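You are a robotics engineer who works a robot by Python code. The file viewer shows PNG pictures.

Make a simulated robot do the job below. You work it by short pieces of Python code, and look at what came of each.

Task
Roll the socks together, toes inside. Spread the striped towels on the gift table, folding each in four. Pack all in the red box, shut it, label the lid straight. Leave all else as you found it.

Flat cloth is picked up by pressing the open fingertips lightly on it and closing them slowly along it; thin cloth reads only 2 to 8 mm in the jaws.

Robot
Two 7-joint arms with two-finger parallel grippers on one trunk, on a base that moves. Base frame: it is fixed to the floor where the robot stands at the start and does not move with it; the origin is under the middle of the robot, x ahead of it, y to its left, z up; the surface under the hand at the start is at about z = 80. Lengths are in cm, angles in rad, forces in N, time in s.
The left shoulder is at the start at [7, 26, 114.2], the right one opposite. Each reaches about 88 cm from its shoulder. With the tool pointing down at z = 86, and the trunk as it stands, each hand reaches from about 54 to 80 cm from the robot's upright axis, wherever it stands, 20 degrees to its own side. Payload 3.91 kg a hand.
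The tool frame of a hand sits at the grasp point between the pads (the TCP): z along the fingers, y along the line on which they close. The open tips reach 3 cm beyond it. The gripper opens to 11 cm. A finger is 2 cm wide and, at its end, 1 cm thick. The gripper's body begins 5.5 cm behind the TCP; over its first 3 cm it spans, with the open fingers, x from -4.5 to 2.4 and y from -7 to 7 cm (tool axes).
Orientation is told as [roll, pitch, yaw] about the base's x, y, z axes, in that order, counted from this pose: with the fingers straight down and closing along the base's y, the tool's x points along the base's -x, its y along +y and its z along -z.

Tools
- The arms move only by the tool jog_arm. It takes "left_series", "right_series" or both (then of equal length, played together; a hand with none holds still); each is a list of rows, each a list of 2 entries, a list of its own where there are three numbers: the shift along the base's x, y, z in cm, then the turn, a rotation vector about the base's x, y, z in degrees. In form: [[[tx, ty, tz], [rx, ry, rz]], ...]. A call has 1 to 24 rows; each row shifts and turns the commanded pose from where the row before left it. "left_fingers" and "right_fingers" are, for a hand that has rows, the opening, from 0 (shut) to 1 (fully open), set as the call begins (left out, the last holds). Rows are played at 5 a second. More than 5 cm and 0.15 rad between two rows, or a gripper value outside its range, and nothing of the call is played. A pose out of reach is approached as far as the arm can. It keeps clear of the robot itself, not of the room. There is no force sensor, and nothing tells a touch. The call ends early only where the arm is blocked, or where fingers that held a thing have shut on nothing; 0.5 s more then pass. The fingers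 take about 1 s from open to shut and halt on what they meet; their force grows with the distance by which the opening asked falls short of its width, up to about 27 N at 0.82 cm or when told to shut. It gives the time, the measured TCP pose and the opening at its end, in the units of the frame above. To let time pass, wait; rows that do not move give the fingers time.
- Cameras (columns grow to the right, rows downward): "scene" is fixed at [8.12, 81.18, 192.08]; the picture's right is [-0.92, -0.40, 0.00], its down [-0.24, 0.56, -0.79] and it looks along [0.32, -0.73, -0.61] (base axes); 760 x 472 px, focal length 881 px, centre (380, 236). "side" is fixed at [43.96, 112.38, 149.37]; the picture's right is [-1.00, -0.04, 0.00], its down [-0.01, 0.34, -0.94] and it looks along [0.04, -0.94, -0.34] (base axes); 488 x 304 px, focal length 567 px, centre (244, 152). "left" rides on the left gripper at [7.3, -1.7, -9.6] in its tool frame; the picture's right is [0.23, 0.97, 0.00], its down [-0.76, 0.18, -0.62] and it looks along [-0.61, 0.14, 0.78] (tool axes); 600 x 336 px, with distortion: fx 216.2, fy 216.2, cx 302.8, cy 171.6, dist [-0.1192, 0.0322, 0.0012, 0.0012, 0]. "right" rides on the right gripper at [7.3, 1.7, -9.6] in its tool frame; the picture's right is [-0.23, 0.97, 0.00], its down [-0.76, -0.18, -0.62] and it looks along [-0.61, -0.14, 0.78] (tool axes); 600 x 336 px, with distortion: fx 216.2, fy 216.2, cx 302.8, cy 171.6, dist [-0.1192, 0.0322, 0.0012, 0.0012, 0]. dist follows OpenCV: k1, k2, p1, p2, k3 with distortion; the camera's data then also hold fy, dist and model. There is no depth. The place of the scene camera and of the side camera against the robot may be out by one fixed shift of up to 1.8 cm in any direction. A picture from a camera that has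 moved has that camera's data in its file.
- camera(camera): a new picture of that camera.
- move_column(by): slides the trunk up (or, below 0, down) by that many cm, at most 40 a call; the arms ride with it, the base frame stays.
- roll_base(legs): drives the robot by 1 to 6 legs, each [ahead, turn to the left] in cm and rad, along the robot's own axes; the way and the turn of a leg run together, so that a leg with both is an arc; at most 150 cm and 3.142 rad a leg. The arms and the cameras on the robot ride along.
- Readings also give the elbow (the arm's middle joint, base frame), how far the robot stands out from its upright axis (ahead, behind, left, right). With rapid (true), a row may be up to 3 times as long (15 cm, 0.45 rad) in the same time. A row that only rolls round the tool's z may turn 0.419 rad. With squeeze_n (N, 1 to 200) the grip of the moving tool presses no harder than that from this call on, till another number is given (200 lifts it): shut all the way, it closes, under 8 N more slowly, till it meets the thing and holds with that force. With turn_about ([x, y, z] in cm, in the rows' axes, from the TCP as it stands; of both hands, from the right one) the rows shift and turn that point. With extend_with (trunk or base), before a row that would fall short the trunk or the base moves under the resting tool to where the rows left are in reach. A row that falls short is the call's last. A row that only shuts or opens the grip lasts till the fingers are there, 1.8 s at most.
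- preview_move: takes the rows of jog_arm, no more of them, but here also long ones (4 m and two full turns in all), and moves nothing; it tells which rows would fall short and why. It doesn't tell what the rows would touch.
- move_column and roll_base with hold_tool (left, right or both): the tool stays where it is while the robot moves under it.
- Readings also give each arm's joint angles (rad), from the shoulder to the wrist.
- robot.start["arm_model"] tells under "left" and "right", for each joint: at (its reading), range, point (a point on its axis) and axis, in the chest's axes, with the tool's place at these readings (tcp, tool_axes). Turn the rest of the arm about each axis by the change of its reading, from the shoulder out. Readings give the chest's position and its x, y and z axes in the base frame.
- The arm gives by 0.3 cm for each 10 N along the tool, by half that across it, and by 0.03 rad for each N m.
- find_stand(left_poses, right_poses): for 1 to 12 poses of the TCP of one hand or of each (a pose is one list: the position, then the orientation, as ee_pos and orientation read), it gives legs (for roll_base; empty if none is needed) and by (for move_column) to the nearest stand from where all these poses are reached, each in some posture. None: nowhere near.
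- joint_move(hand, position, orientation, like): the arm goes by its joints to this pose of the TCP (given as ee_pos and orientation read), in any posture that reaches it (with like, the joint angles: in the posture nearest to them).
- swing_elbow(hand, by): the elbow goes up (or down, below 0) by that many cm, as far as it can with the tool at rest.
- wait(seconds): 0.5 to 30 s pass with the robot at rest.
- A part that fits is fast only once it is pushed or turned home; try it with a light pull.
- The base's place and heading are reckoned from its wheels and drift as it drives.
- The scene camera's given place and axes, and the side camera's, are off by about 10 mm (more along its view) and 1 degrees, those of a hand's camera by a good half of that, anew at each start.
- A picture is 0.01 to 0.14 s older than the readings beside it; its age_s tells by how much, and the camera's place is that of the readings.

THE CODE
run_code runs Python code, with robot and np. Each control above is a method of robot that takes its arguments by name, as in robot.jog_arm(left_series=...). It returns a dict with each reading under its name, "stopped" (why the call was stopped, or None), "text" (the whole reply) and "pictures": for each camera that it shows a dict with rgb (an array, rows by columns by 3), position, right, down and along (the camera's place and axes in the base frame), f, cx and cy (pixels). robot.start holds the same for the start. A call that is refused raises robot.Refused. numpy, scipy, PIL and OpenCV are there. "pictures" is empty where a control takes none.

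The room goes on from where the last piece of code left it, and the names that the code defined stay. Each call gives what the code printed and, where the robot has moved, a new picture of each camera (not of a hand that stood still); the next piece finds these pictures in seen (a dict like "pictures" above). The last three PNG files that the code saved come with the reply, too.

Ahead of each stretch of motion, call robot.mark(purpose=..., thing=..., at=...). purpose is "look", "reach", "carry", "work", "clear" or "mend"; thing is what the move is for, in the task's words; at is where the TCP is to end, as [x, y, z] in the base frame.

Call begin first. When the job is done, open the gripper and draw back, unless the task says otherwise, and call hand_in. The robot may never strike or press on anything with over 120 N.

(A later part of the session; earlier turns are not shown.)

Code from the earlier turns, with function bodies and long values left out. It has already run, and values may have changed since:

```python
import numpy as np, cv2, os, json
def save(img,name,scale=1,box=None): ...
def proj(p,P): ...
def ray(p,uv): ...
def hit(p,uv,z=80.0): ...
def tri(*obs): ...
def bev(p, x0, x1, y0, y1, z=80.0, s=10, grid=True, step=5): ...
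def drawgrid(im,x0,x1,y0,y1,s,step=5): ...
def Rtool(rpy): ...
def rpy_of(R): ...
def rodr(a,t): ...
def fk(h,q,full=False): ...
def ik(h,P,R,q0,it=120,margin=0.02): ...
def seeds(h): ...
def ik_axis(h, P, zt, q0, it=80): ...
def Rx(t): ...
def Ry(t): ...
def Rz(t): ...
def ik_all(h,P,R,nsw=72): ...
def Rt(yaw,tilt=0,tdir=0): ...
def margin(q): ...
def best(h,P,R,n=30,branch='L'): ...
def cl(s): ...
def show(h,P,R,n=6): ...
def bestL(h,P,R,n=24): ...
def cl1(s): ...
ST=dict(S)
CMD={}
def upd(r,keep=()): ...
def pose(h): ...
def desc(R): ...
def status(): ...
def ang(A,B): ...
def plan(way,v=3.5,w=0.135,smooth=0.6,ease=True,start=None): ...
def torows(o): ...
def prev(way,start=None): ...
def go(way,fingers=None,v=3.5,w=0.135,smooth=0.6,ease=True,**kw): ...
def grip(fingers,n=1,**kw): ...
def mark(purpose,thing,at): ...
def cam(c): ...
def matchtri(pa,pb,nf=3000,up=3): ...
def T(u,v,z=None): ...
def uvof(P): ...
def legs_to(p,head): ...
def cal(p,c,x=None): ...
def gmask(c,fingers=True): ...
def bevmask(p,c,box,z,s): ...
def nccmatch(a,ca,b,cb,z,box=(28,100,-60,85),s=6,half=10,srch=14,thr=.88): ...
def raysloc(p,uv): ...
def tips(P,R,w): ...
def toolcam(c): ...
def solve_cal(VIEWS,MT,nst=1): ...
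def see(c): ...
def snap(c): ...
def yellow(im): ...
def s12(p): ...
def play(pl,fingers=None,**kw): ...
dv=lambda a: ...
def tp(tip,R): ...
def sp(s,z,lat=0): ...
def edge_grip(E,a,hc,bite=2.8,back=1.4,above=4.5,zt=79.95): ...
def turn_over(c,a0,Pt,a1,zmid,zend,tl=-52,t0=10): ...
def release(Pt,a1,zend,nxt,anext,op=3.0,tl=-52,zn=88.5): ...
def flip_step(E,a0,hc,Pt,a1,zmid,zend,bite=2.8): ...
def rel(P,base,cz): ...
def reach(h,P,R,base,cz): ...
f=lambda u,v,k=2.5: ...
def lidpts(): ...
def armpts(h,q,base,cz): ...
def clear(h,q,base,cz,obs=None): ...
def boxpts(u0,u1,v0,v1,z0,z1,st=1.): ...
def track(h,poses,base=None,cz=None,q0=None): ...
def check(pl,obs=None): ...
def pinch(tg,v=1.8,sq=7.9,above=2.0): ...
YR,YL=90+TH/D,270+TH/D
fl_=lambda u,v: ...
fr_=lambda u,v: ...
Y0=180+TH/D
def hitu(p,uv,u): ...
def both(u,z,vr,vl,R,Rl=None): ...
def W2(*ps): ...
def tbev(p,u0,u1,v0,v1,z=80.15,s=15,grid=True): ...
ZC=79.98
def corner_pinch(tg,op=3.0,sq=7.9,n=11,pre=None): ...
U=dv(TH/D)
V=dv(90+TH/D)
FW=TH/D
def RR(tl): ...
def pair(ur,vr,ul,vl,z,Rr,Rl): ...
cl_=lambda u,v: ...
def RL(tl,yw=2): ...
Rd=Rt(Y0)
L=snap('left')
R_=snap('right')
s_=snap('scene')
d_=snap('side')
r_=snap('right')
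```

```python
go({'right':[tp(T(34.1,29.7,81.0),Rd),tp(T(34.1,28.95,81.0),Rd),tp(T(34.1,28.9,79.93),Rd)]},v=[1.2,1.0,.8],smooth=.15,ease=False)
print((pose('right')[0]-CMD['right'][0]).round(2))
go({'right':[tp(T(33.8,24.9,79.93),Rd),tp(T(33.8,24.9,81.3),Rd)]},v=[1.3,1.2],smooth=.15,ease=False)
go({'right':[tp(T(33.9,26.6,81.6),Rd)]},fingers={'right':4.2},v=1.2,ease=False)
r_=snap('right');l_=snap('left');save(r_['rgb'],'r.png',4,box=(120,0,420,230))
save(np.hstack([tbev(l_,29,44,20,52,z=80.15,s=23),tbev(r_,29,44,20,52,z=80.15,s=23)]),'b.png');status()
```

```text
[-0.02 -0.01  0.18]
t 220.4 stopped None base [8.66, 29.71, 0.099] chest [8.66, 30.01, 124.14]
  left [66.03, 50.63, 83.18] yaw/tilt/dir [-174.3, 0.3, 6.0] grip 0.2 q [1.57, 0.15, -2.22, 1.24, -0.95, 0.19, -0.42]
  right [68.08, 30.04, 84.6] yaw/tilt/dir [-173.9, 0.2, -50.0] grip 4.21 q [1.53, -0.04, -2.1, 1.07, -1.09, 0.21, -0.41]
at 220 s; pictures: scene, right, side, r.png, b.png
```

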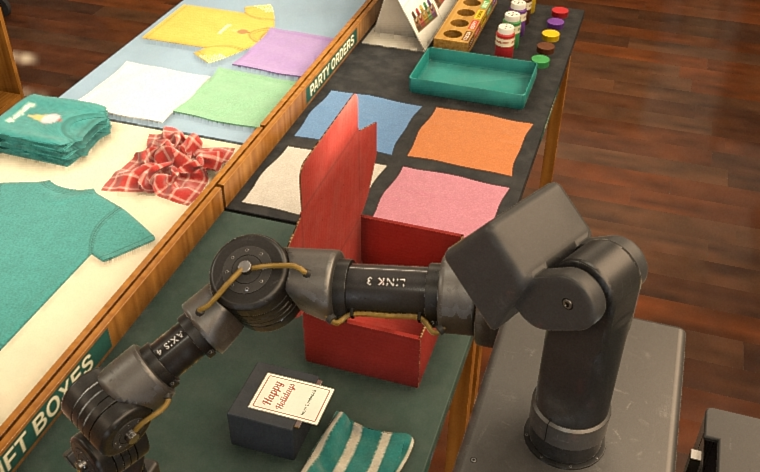

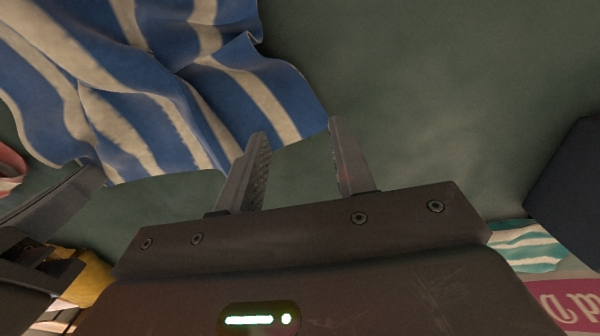

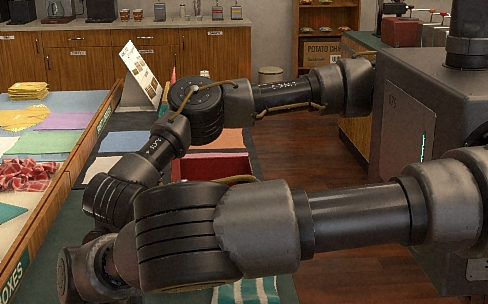

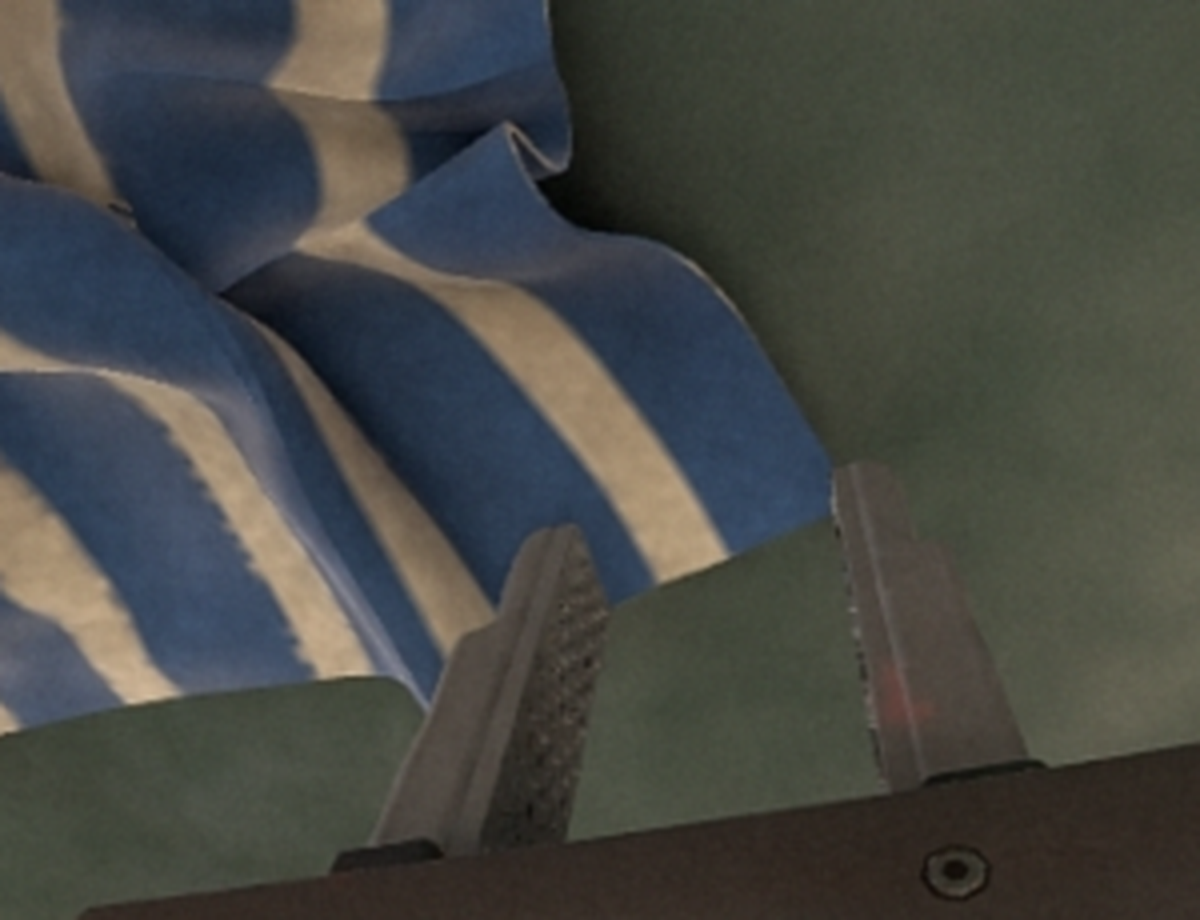

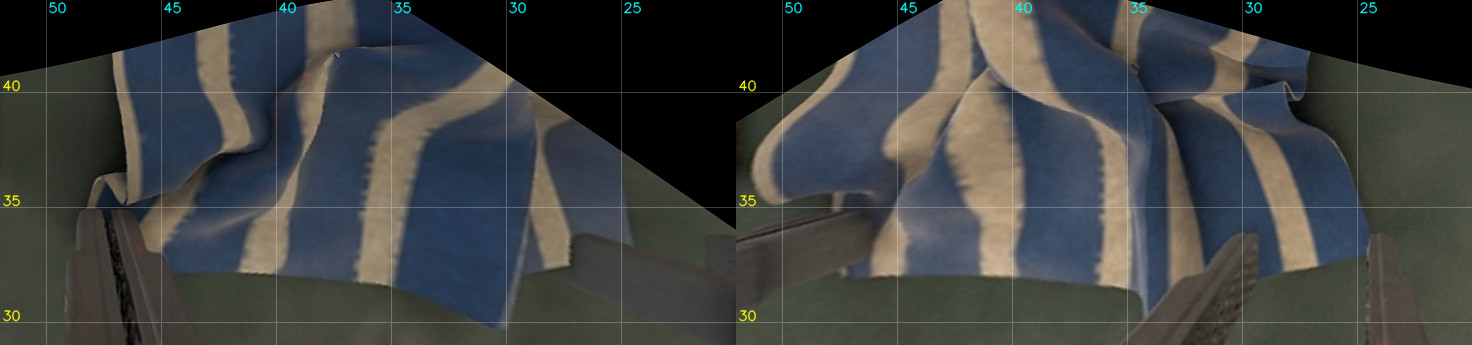

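```python
Rb=Rt(Y0+10)
go({'right':[tp(T(33.95,27.2,79.94),Rb)]},v=1.0,ease=False)
print((pose('right')[0]-CMD['right'][0]).round(2))
grip({'right':0},squeeze_n=7.9)
print(ST['right_grip_width'],(pose('right')[0]-CMD['right'][0]).round(2))
r_=snap('right');save(r_['rgb'],'r.png',4,box=(120,0,420,230))
```

```text
[-0.02 -0.01  0.19]
0.26 [-0.06  0.05  0.19]
at 224 s; pictures: scene, right, side, r.png
```

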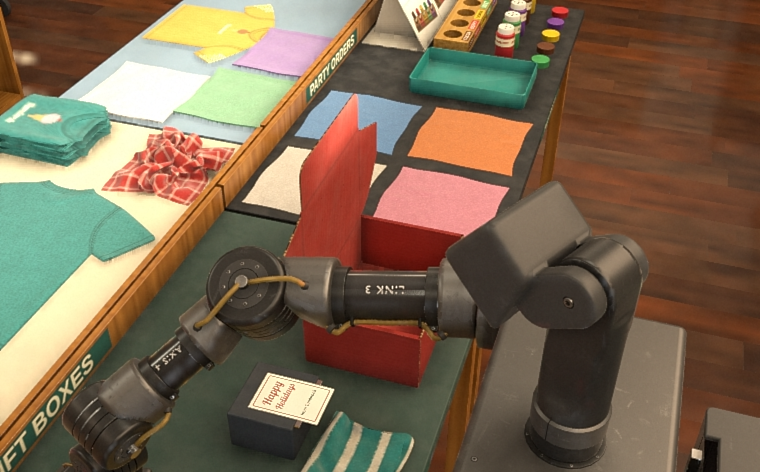

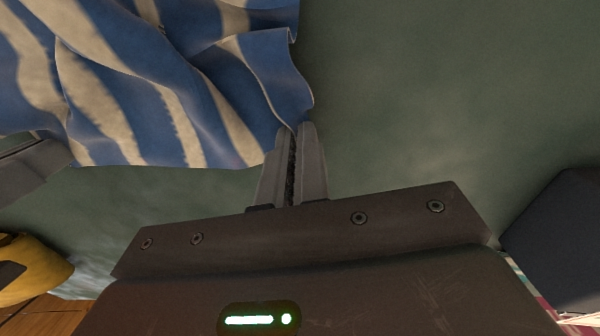

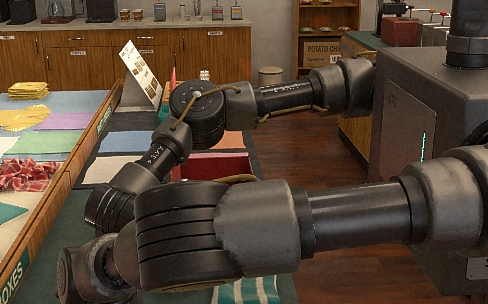

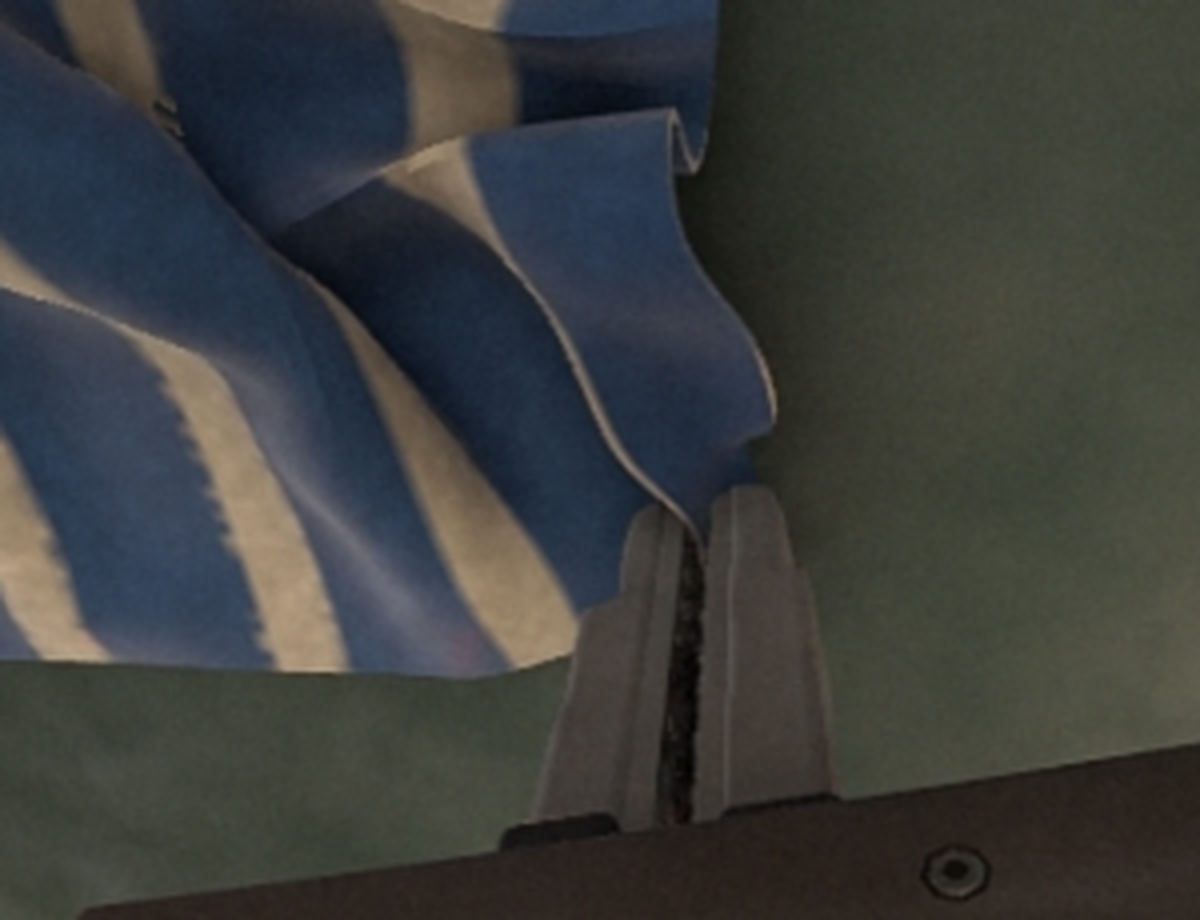

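```python
mark('work','blue striped towel',T(45,20.7,121))
R35=Rt(Y0,35,FW);R15=Rt(Y0,14,FW)
way=W2(pair(34.3,27.1,34.3,47.4,83.5,Rt(Y0+6),Rd),both(41,101,25,45.3,R15),both(47,119,20.7,41.0,R35))
pl=plan(way,v=[2,3.2,3.2]);check(pl);t_=prev(way)
assert 'every row' in t_
play(pl,{'right':0,'left':0},squeeze_n=24)
status()
r_=snap('right');l_=snap('left');save(r_['rgb'],'r.png',2);save(l_['rgb'],'l.png',2)
```

```text
right rows 15 hand clearance 15.6 arm axis clearance 23.9 ik ok True
left rows 15 hand clearance 36.5 arm axis clearance 43.9 ik ok True
preview: every row is in reach
t 227.7 stopped None base [8.66, 29.71, 0.099] chest [8.76, 30.0, 124.26]
  left [78.02, 45.42, 121.39] yaw/tilt/dir [-174.1, 34.8, 7.0] grip 0.17 q [2.16, 0.06, -2.04, 1.23, -1.12, 0.13, -0.37]
  right [80.08, 25.29, 121.39] yaw/tilt/dir [-173.8, 35.3, 6.0] grip 0.26 q [2.14, 0.17, -1.99, 1.3, -1.15, 0.07, -0.43]
at 229 s; pictures: scene, right, left, side, r.png, l.png
```

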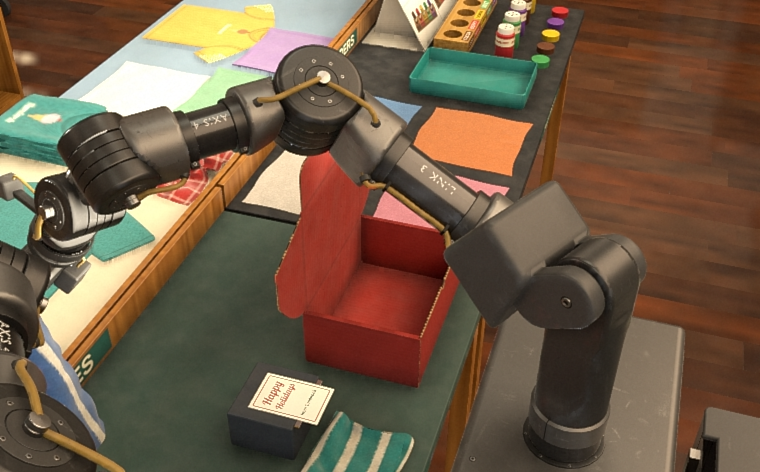

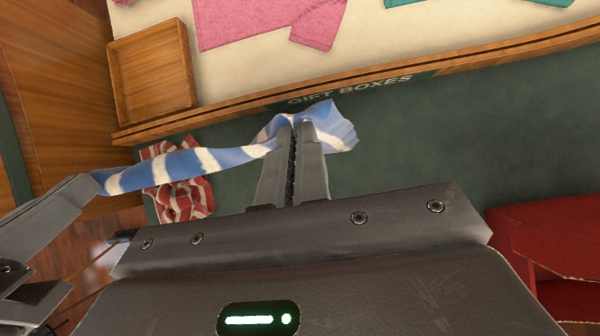

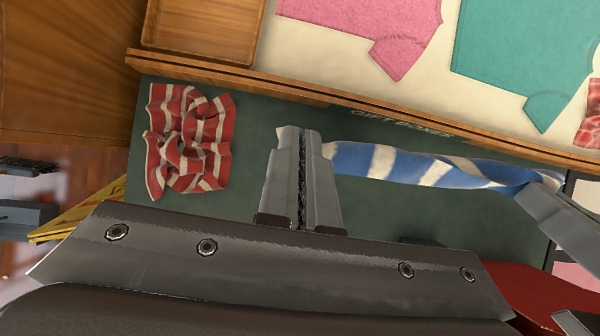

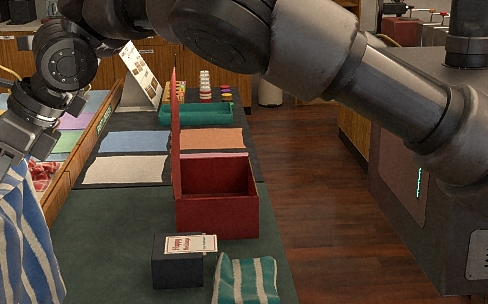

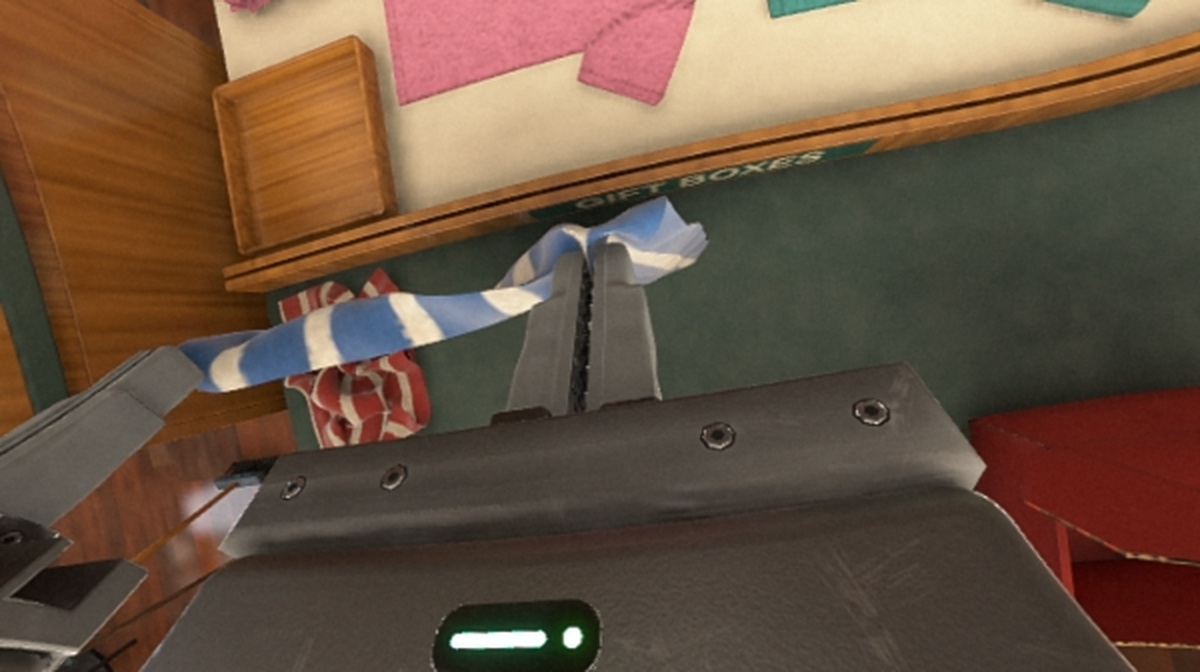

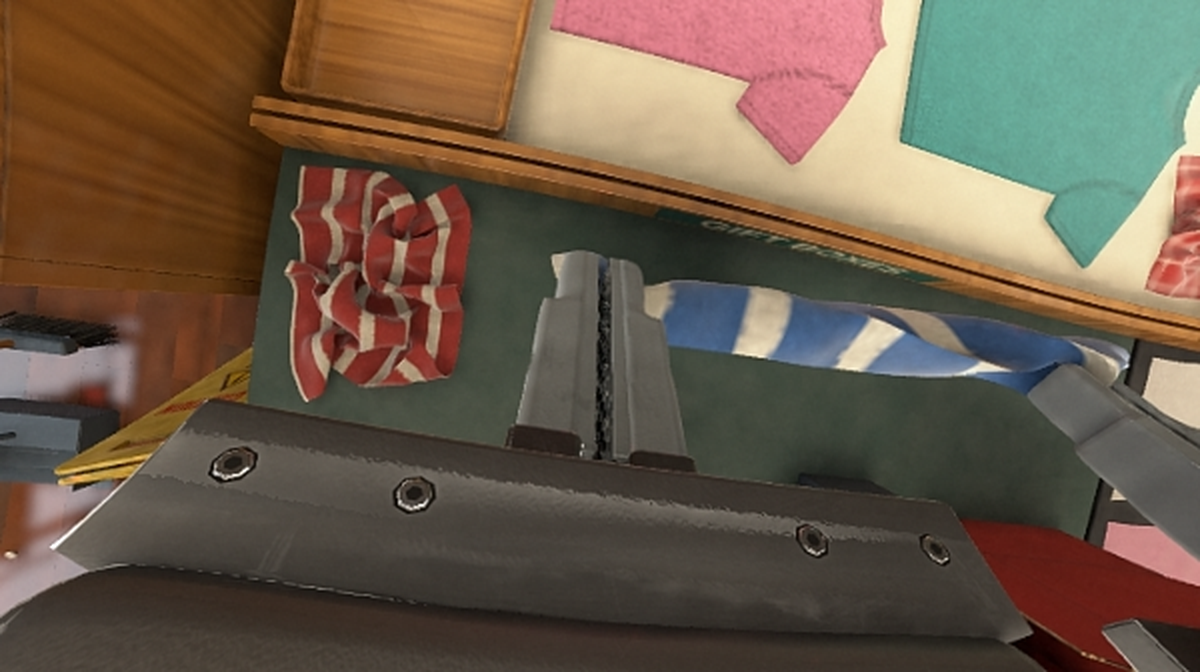

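```python
vr,vl=20.6,41.2
mark('work','blue striped towel',T(4.0,vr,83.6))
way=W2(both(45.5,115.7,vr,vl,Rt(Y0,33,FW)),both(30,101.3,vr,vl,Rt(Y0,20,FW)),both(13,85.2,vr,vl,Rt(Y0,6,FW)),both(8,81.8,vr,vl,Rt(Y0,2,FW)),both(4.0,80.9,vr,vl,Rd))
pl=plan(way,v=[3,3.2,3.2,2.5,1.8]);check(pl);t_=prev(way)
assert 'every row' in t_
play(pl)
status()
r_=snap('right');l_=snap('left');save(r_['rgb'],'r.png',2);save(l_['rgb'],'l.png',2)
```

```text
right rows 21 hand clearance 11.3 arm axis clearance 19.5 ik ok True
left rows 21 hand clearance 30.8 arm axis clearance 38.6 ik ok True
preview: every row is in reach
t 234.0 stopped None base [8.66, 29.71, 0.099] chest [8.73, 29.98, 124.21]
  left [36.9, 41.35, 83.85] yaw/tilt/dir [-174.1, 0.2, 40.0] grip 0.17 q [1.52, -0.02, -2.17, 2.26, -1.12, -0.41, 0.62]
  right [38.93, 20.92, 83.83] yaw/tilt/dir [-173.9, 0.2, -129.0] grip 0.26 q [1.5, 0.1, -2.17, 2.32, -1.15, -0.45, 0.57]
at 234 s; pictures: scene, right, left, side, r.png, l.png
```

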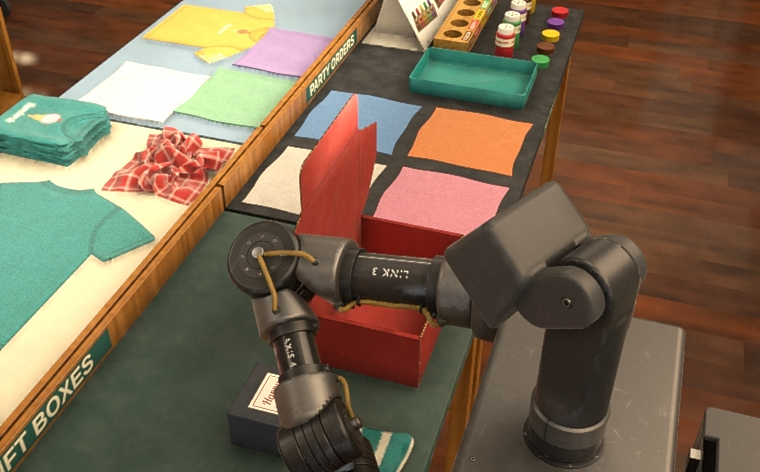

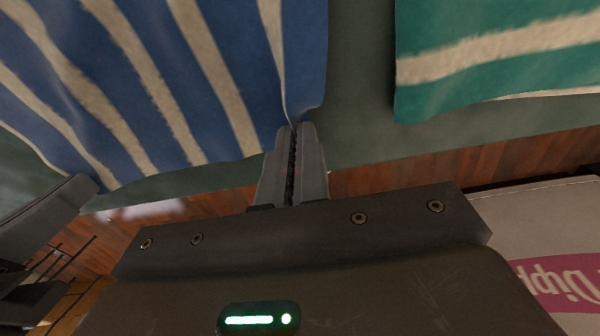

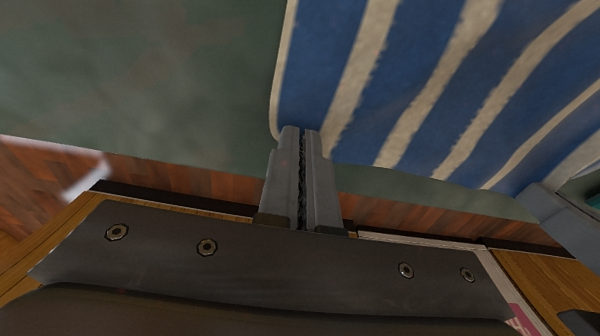

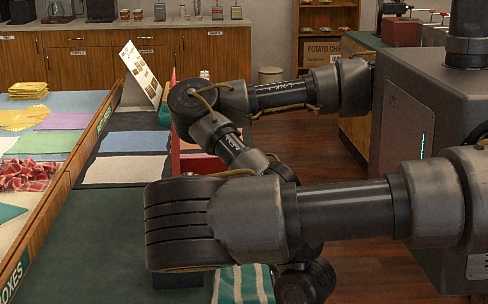

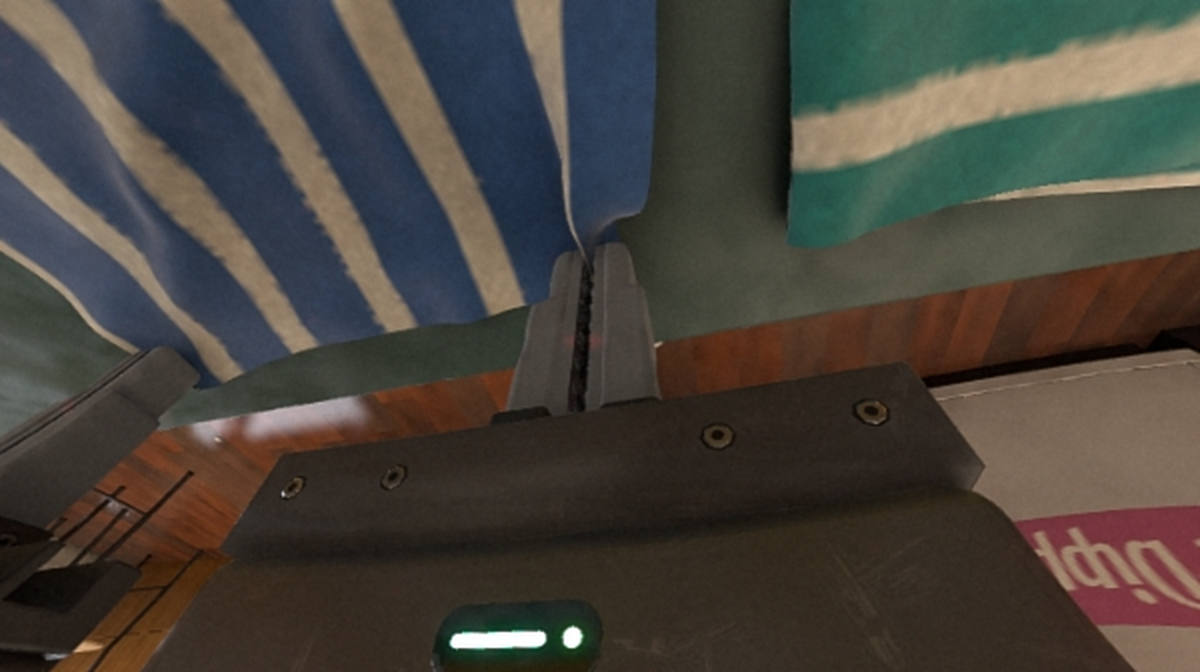

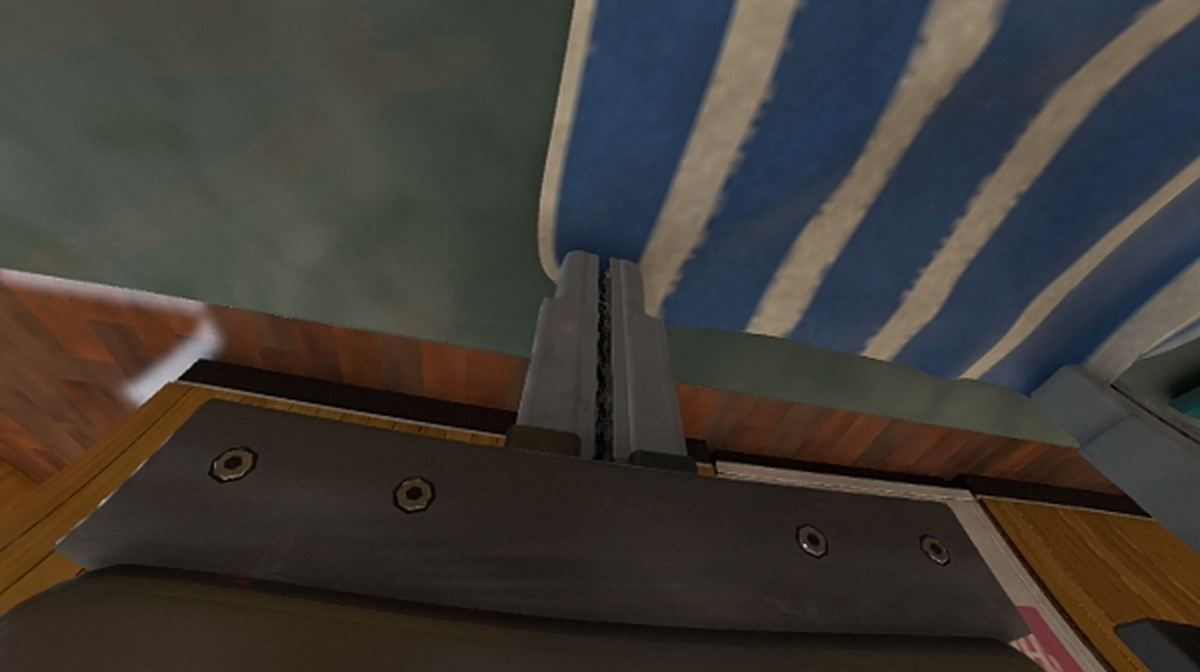

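```python
go(W2(both(3.9,80.08,vr-.15,vl+.15,Rd)),v=1.0,ease=False)
go(W2(both(3.9,80.08,vr-2.2,vl+1.6,Rd)),fingers={'right':4.3,'left':3.2},v=.75,ease=False,smooth=.1)
mark('reach','blue striped towel',T(30,18,101))
way=W2(pair(4.0,18.2,4.0,43.0,84,Rd,Rd),pair(14,18.2,14,42,95,Rt(150),Rt(222)),pair(28,18.5,28,41.5,98,Rt(YR),Rt(YL)))
pl=plan(way,v=[2.5,4,4],w=.145);check(pl);t_=prev(way)
assert 'every row' in t_
play(pl)
status()
r_=snap('right');l_=snap('left')
save(np.hstack([tbev(l_,-3,47,10,50,s=18),tbev(r_,-3,47,10,50,s=18)]),'b.png')
```

```text
right rows 14 hand clearance 11.2 arm axis clearance 18.2 ik ok True
left rows 14 hand clearance 33.3 arm axis clearance 40.9 ik ok True
preview: every row is in reach
t 239.1 stopped None base [8.66, 29.71, 0.099] chest [8.73, 29.99, 124.17]
  left [60.68, 44.19, 100.97] yaw/tilt/dir [-84.2, 0.1, -174.0] grip 3.19 q [1.89, 0.17, -1.99, 1.64, -1.19, 0.29, 1.46]
  right [63.11, 21.36, 100.97] yaw/tilt/dir [96.3, 0.4, 170.0] grip 4.26 q [1.89, 0.29, -1.99, 1.71, -1.21, 0.27, 1.39]
at 239 s; pictures: scene, right, left, side, b.png
```

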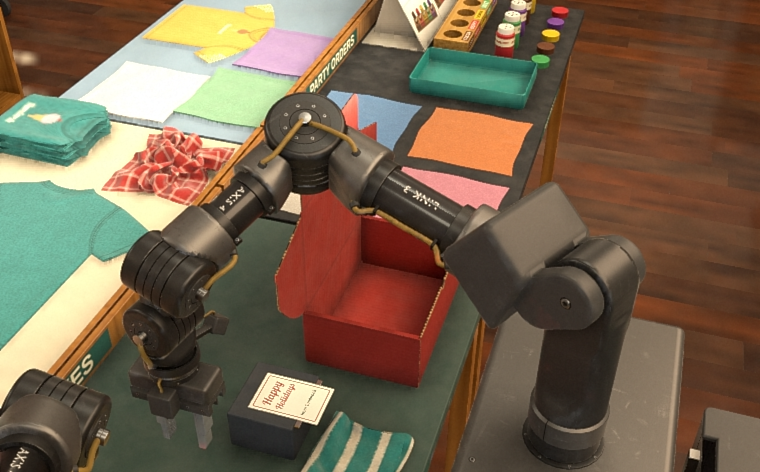

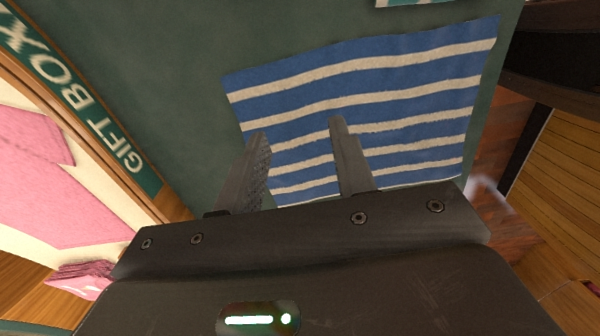

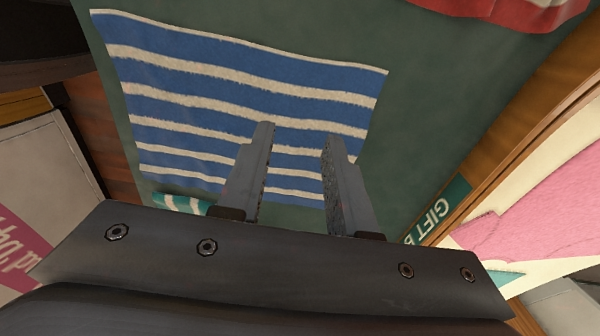

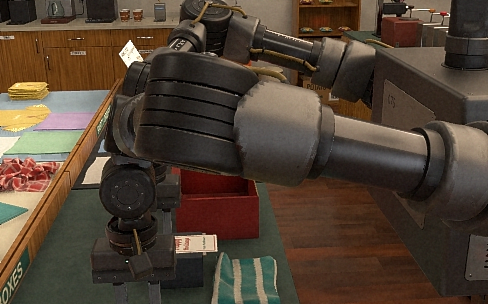

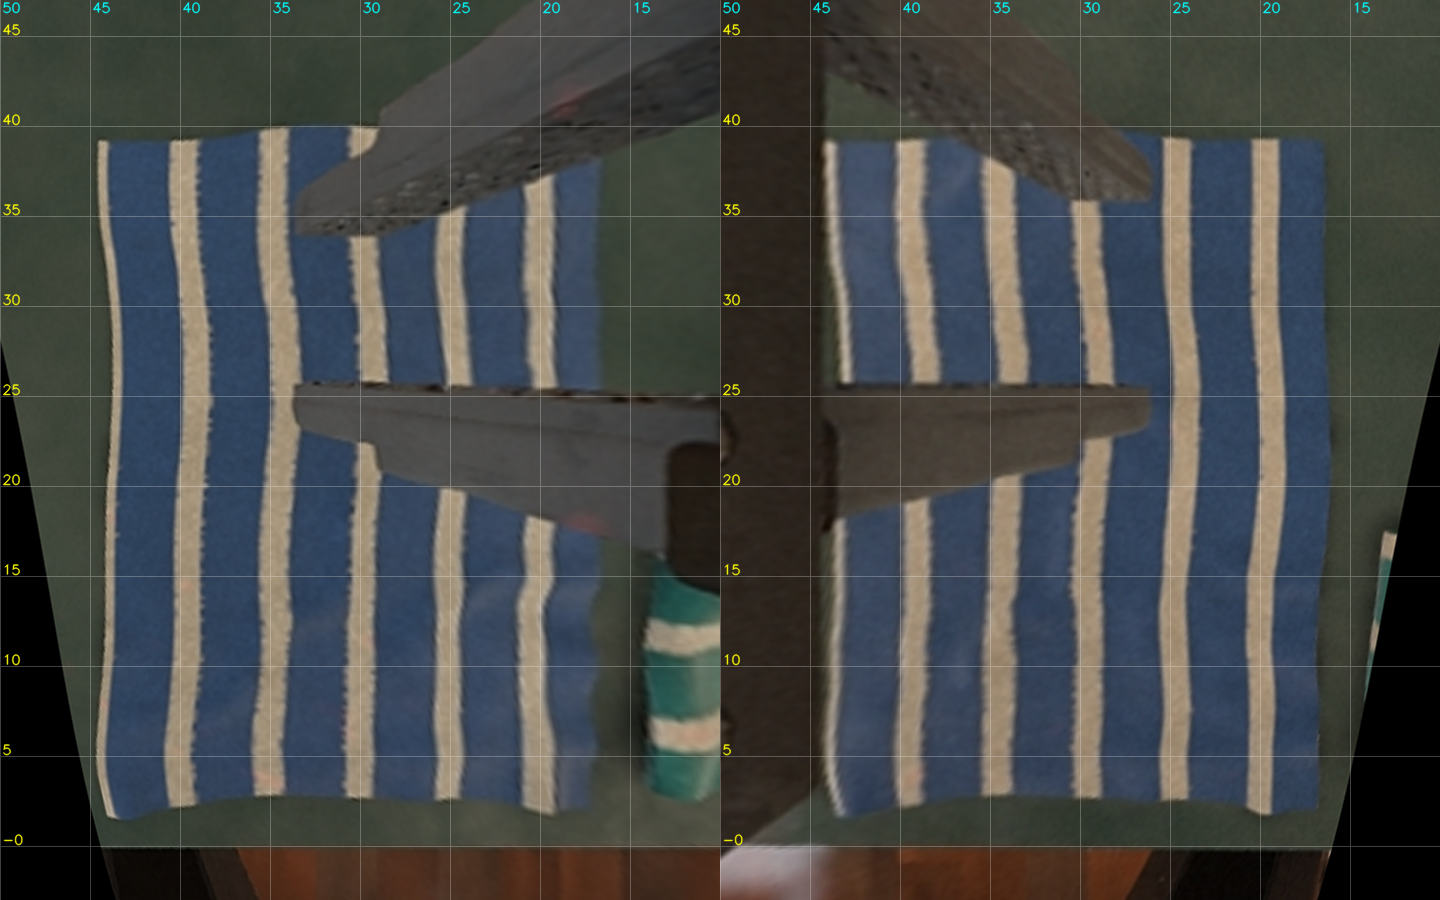

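```python
mark('reach','blue striped towel',T(36.75,18.1,83))
Rr0,Rl0=RR(0)
print(U,V)
sh=(-1.8*np.array(U)[:2]).tolist()
corner_pinch({'right':(T(36.75,18.15),Rr0,79.95,sh),'left':(T(36.7,42.75),Rl0,79.97,sh)},op=3.6,n=13)
status()
```

```text
[0.99456253 0.10414115] [-0.10414115  0.99456253]
press {'right': [-0.01, 0.03, 0.17], 'left': [-0.03, -0.09, 0.21]}
grip {'right': 0.26, 'left': 0.26} press {'right': [0.05, 0.11, 0.17], 'left': [0.05, 0.06, 0.21]} dt 3.0
t 244.8 stopped None base [8.66, 29.71, 0.099] chest [8.66, 29.98, 124.22]
  left [67.5, 46.21, 83.18] yaw/tilt/dir [-84.2, 0.2, -84.0] grip 0.26 q [1.52, 0.04, -2.14, 1.07, -1.03, 0.22, 1.11]
  right [70.11, 21.8, 83.12] yaw/tilt/dir [96.2, 0.2, 63.0] grip 0.26 q [1.54, 0.13, -2.17, 1.14, -1.0, 0.21, 1.08]
at 245 s; pictures: scene, right, left, side, a.png
```

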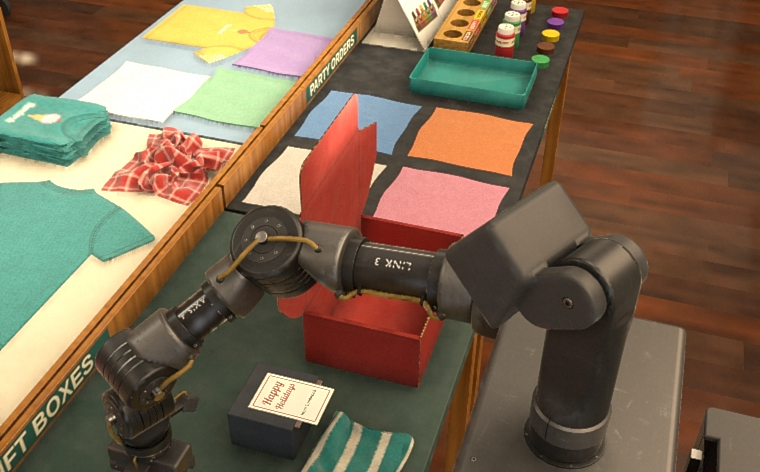

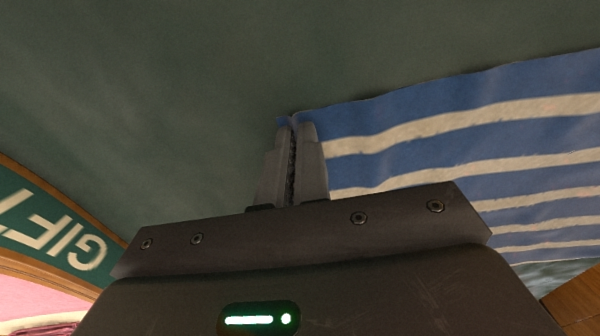

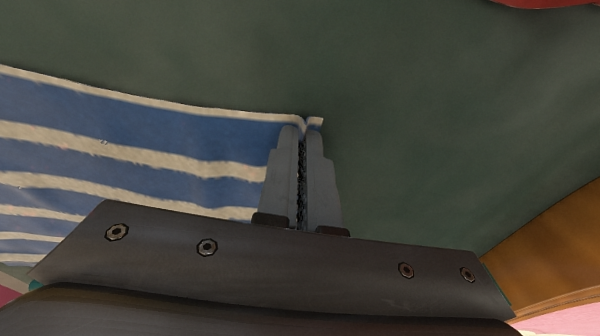

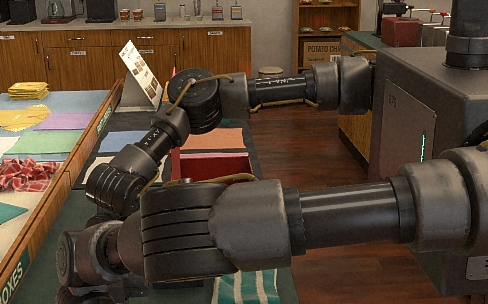

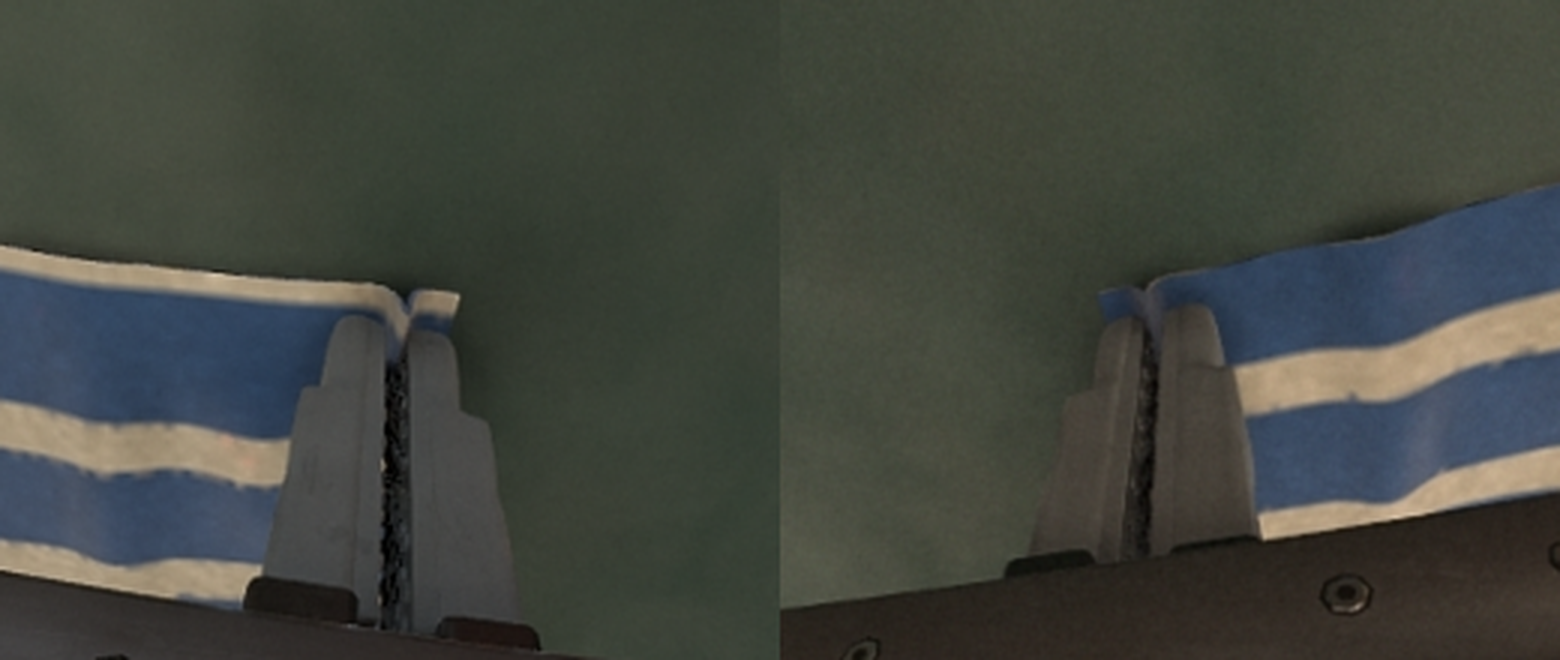

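```python
mark('work','blue striped towel',T(5.3,18.3,84.1))
def st(u,z,tl,vr,vl): 
    a,b=RR(tl);return both(u,z,vr,vl,a,b)
way=W2(st(33.2,82.6,3,18.15,42.75),st(21.0,93.4,18,18.2,42.7),st(9.3,84.0,24,18.3,42.55),st(6.5,81.4,24,18.3,42.5))
pl=plan(way,v=[1.8,2.8,2.8,1.8]);check(pl);t_=prev(way)
assert 'every row' in t_
play(pl,{'right':0,'left':0},squeeze_n=24)
status()
r_=snap('right');l_=snap('left');save(r_['rgb'],'r.png',2);save(l_['rgb'],'l.png',2)
save(np.hstack([tbev(l_,-3,27,10,50,s=18),tbev(r_,-3,27,10,50,s=18)]),'b.png')
```

```text
right rows 17 hand clearance 5.2 arm axis clearance 15.5 ik ok False
left rows 17 hand clearance 34.3 arm axis clearance 39.3 ik ok False
preview: right hand would fall short: row 4 (row 4: joint 3, 4, 5, 7 at its end (1 is at the shoulder); short by 0.8 cm and 0.0 rad; another posture of the arm reaches the last pose; with extend_with the robot looks for a place from which the rows are in reach)
Traceback (most recent call last):
  File "code90", line 6, in <module>
    assert 'every row' in t_
           ^^^^^^^^^^^^^^^^^
AssertionError
at 245 s; pictures: scene, side
```

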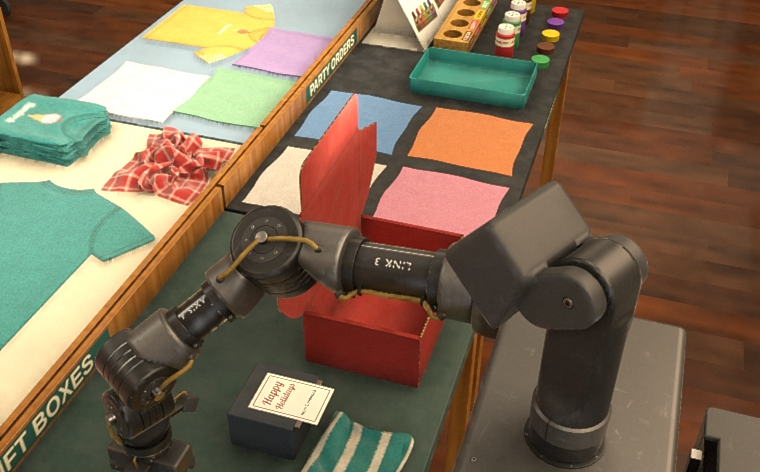

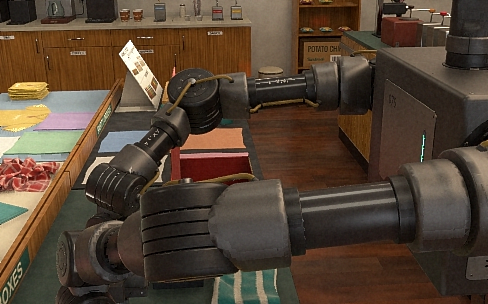

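```python
for tl in (21,19,17,15):
    way=W2(st(33.2,82.6,3,18.15,42.75),st(21.0,93.4,15,18.2,42.7),st(9.3,84.0,tl,18.3,42.55),st(6.5,81.4,tl,18.3,42.5))
    w2=W2(st(33.2,82.6,3,18.15,42.75),st(21.0,93.4,15,18.2,42.7),st(9.3,84.0,tl,18.3,42.55),st(6.5,81.4,tl,18.3,42.5),st(2.0,81.2,tl-13,18.3,42.5))
    pl=plan(w2,v=[1.8,2.8,2.8,1.8,1]);check(pl);t_=prev(w2)
    o,b,cz=track('right',pl['right']);okr=all(k for q,k in o);o,b,cz=track('left',pl['left']);okl=all(k for q,k in o)
    if 'every row' in t_ and okr and okl: break
print('tilt',tl)
assert 'every row' in t_
play(plan(way,v=[1.8,2.8,2.8,1.8]),{'right':0,'left':0},squeeze_n=24)
status()
r_=snap('right');l_=snap('left');save(r_['rgb'],'r.png',2);save(l_['rgb'],'l.png',2)
save(np.hstack([tbev(l_,-3,27,10,50,s=18),tbev(r_,-3,27,10,50,s=18)]),'b.png')
```

```text
right rows 21 hand clearance 5.2 arm axis clearance 15.5 ik ok True
left rows 21 hand clearance 34.3 arm axis clearance 39.3 ik ok True
preview: every row is in reach
tilt 21
t 248.7 stopped None base [8.66, 29.71, 0.099] chest [8.71, 30.0, 124.24]
  left [38.09, 42.84, 84.23] yaw/tilt/dir [-84.2, 21.0, 6.0] grip 0.23 q [1.55, -0.37, -2.43, 2.39, -1.34, -0.76, 2.82]
  right [40.58, 18.92, 84.21] yaw/tilt/dir [96.1, 20.7, 5.0] grip 0.23 q [1.55, -0.32, -2.55, 2.46, -1.3, -0.88, 2.84]
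at 249 s; pictures: scene, right, left, side, r.png, l.png, b.png
```

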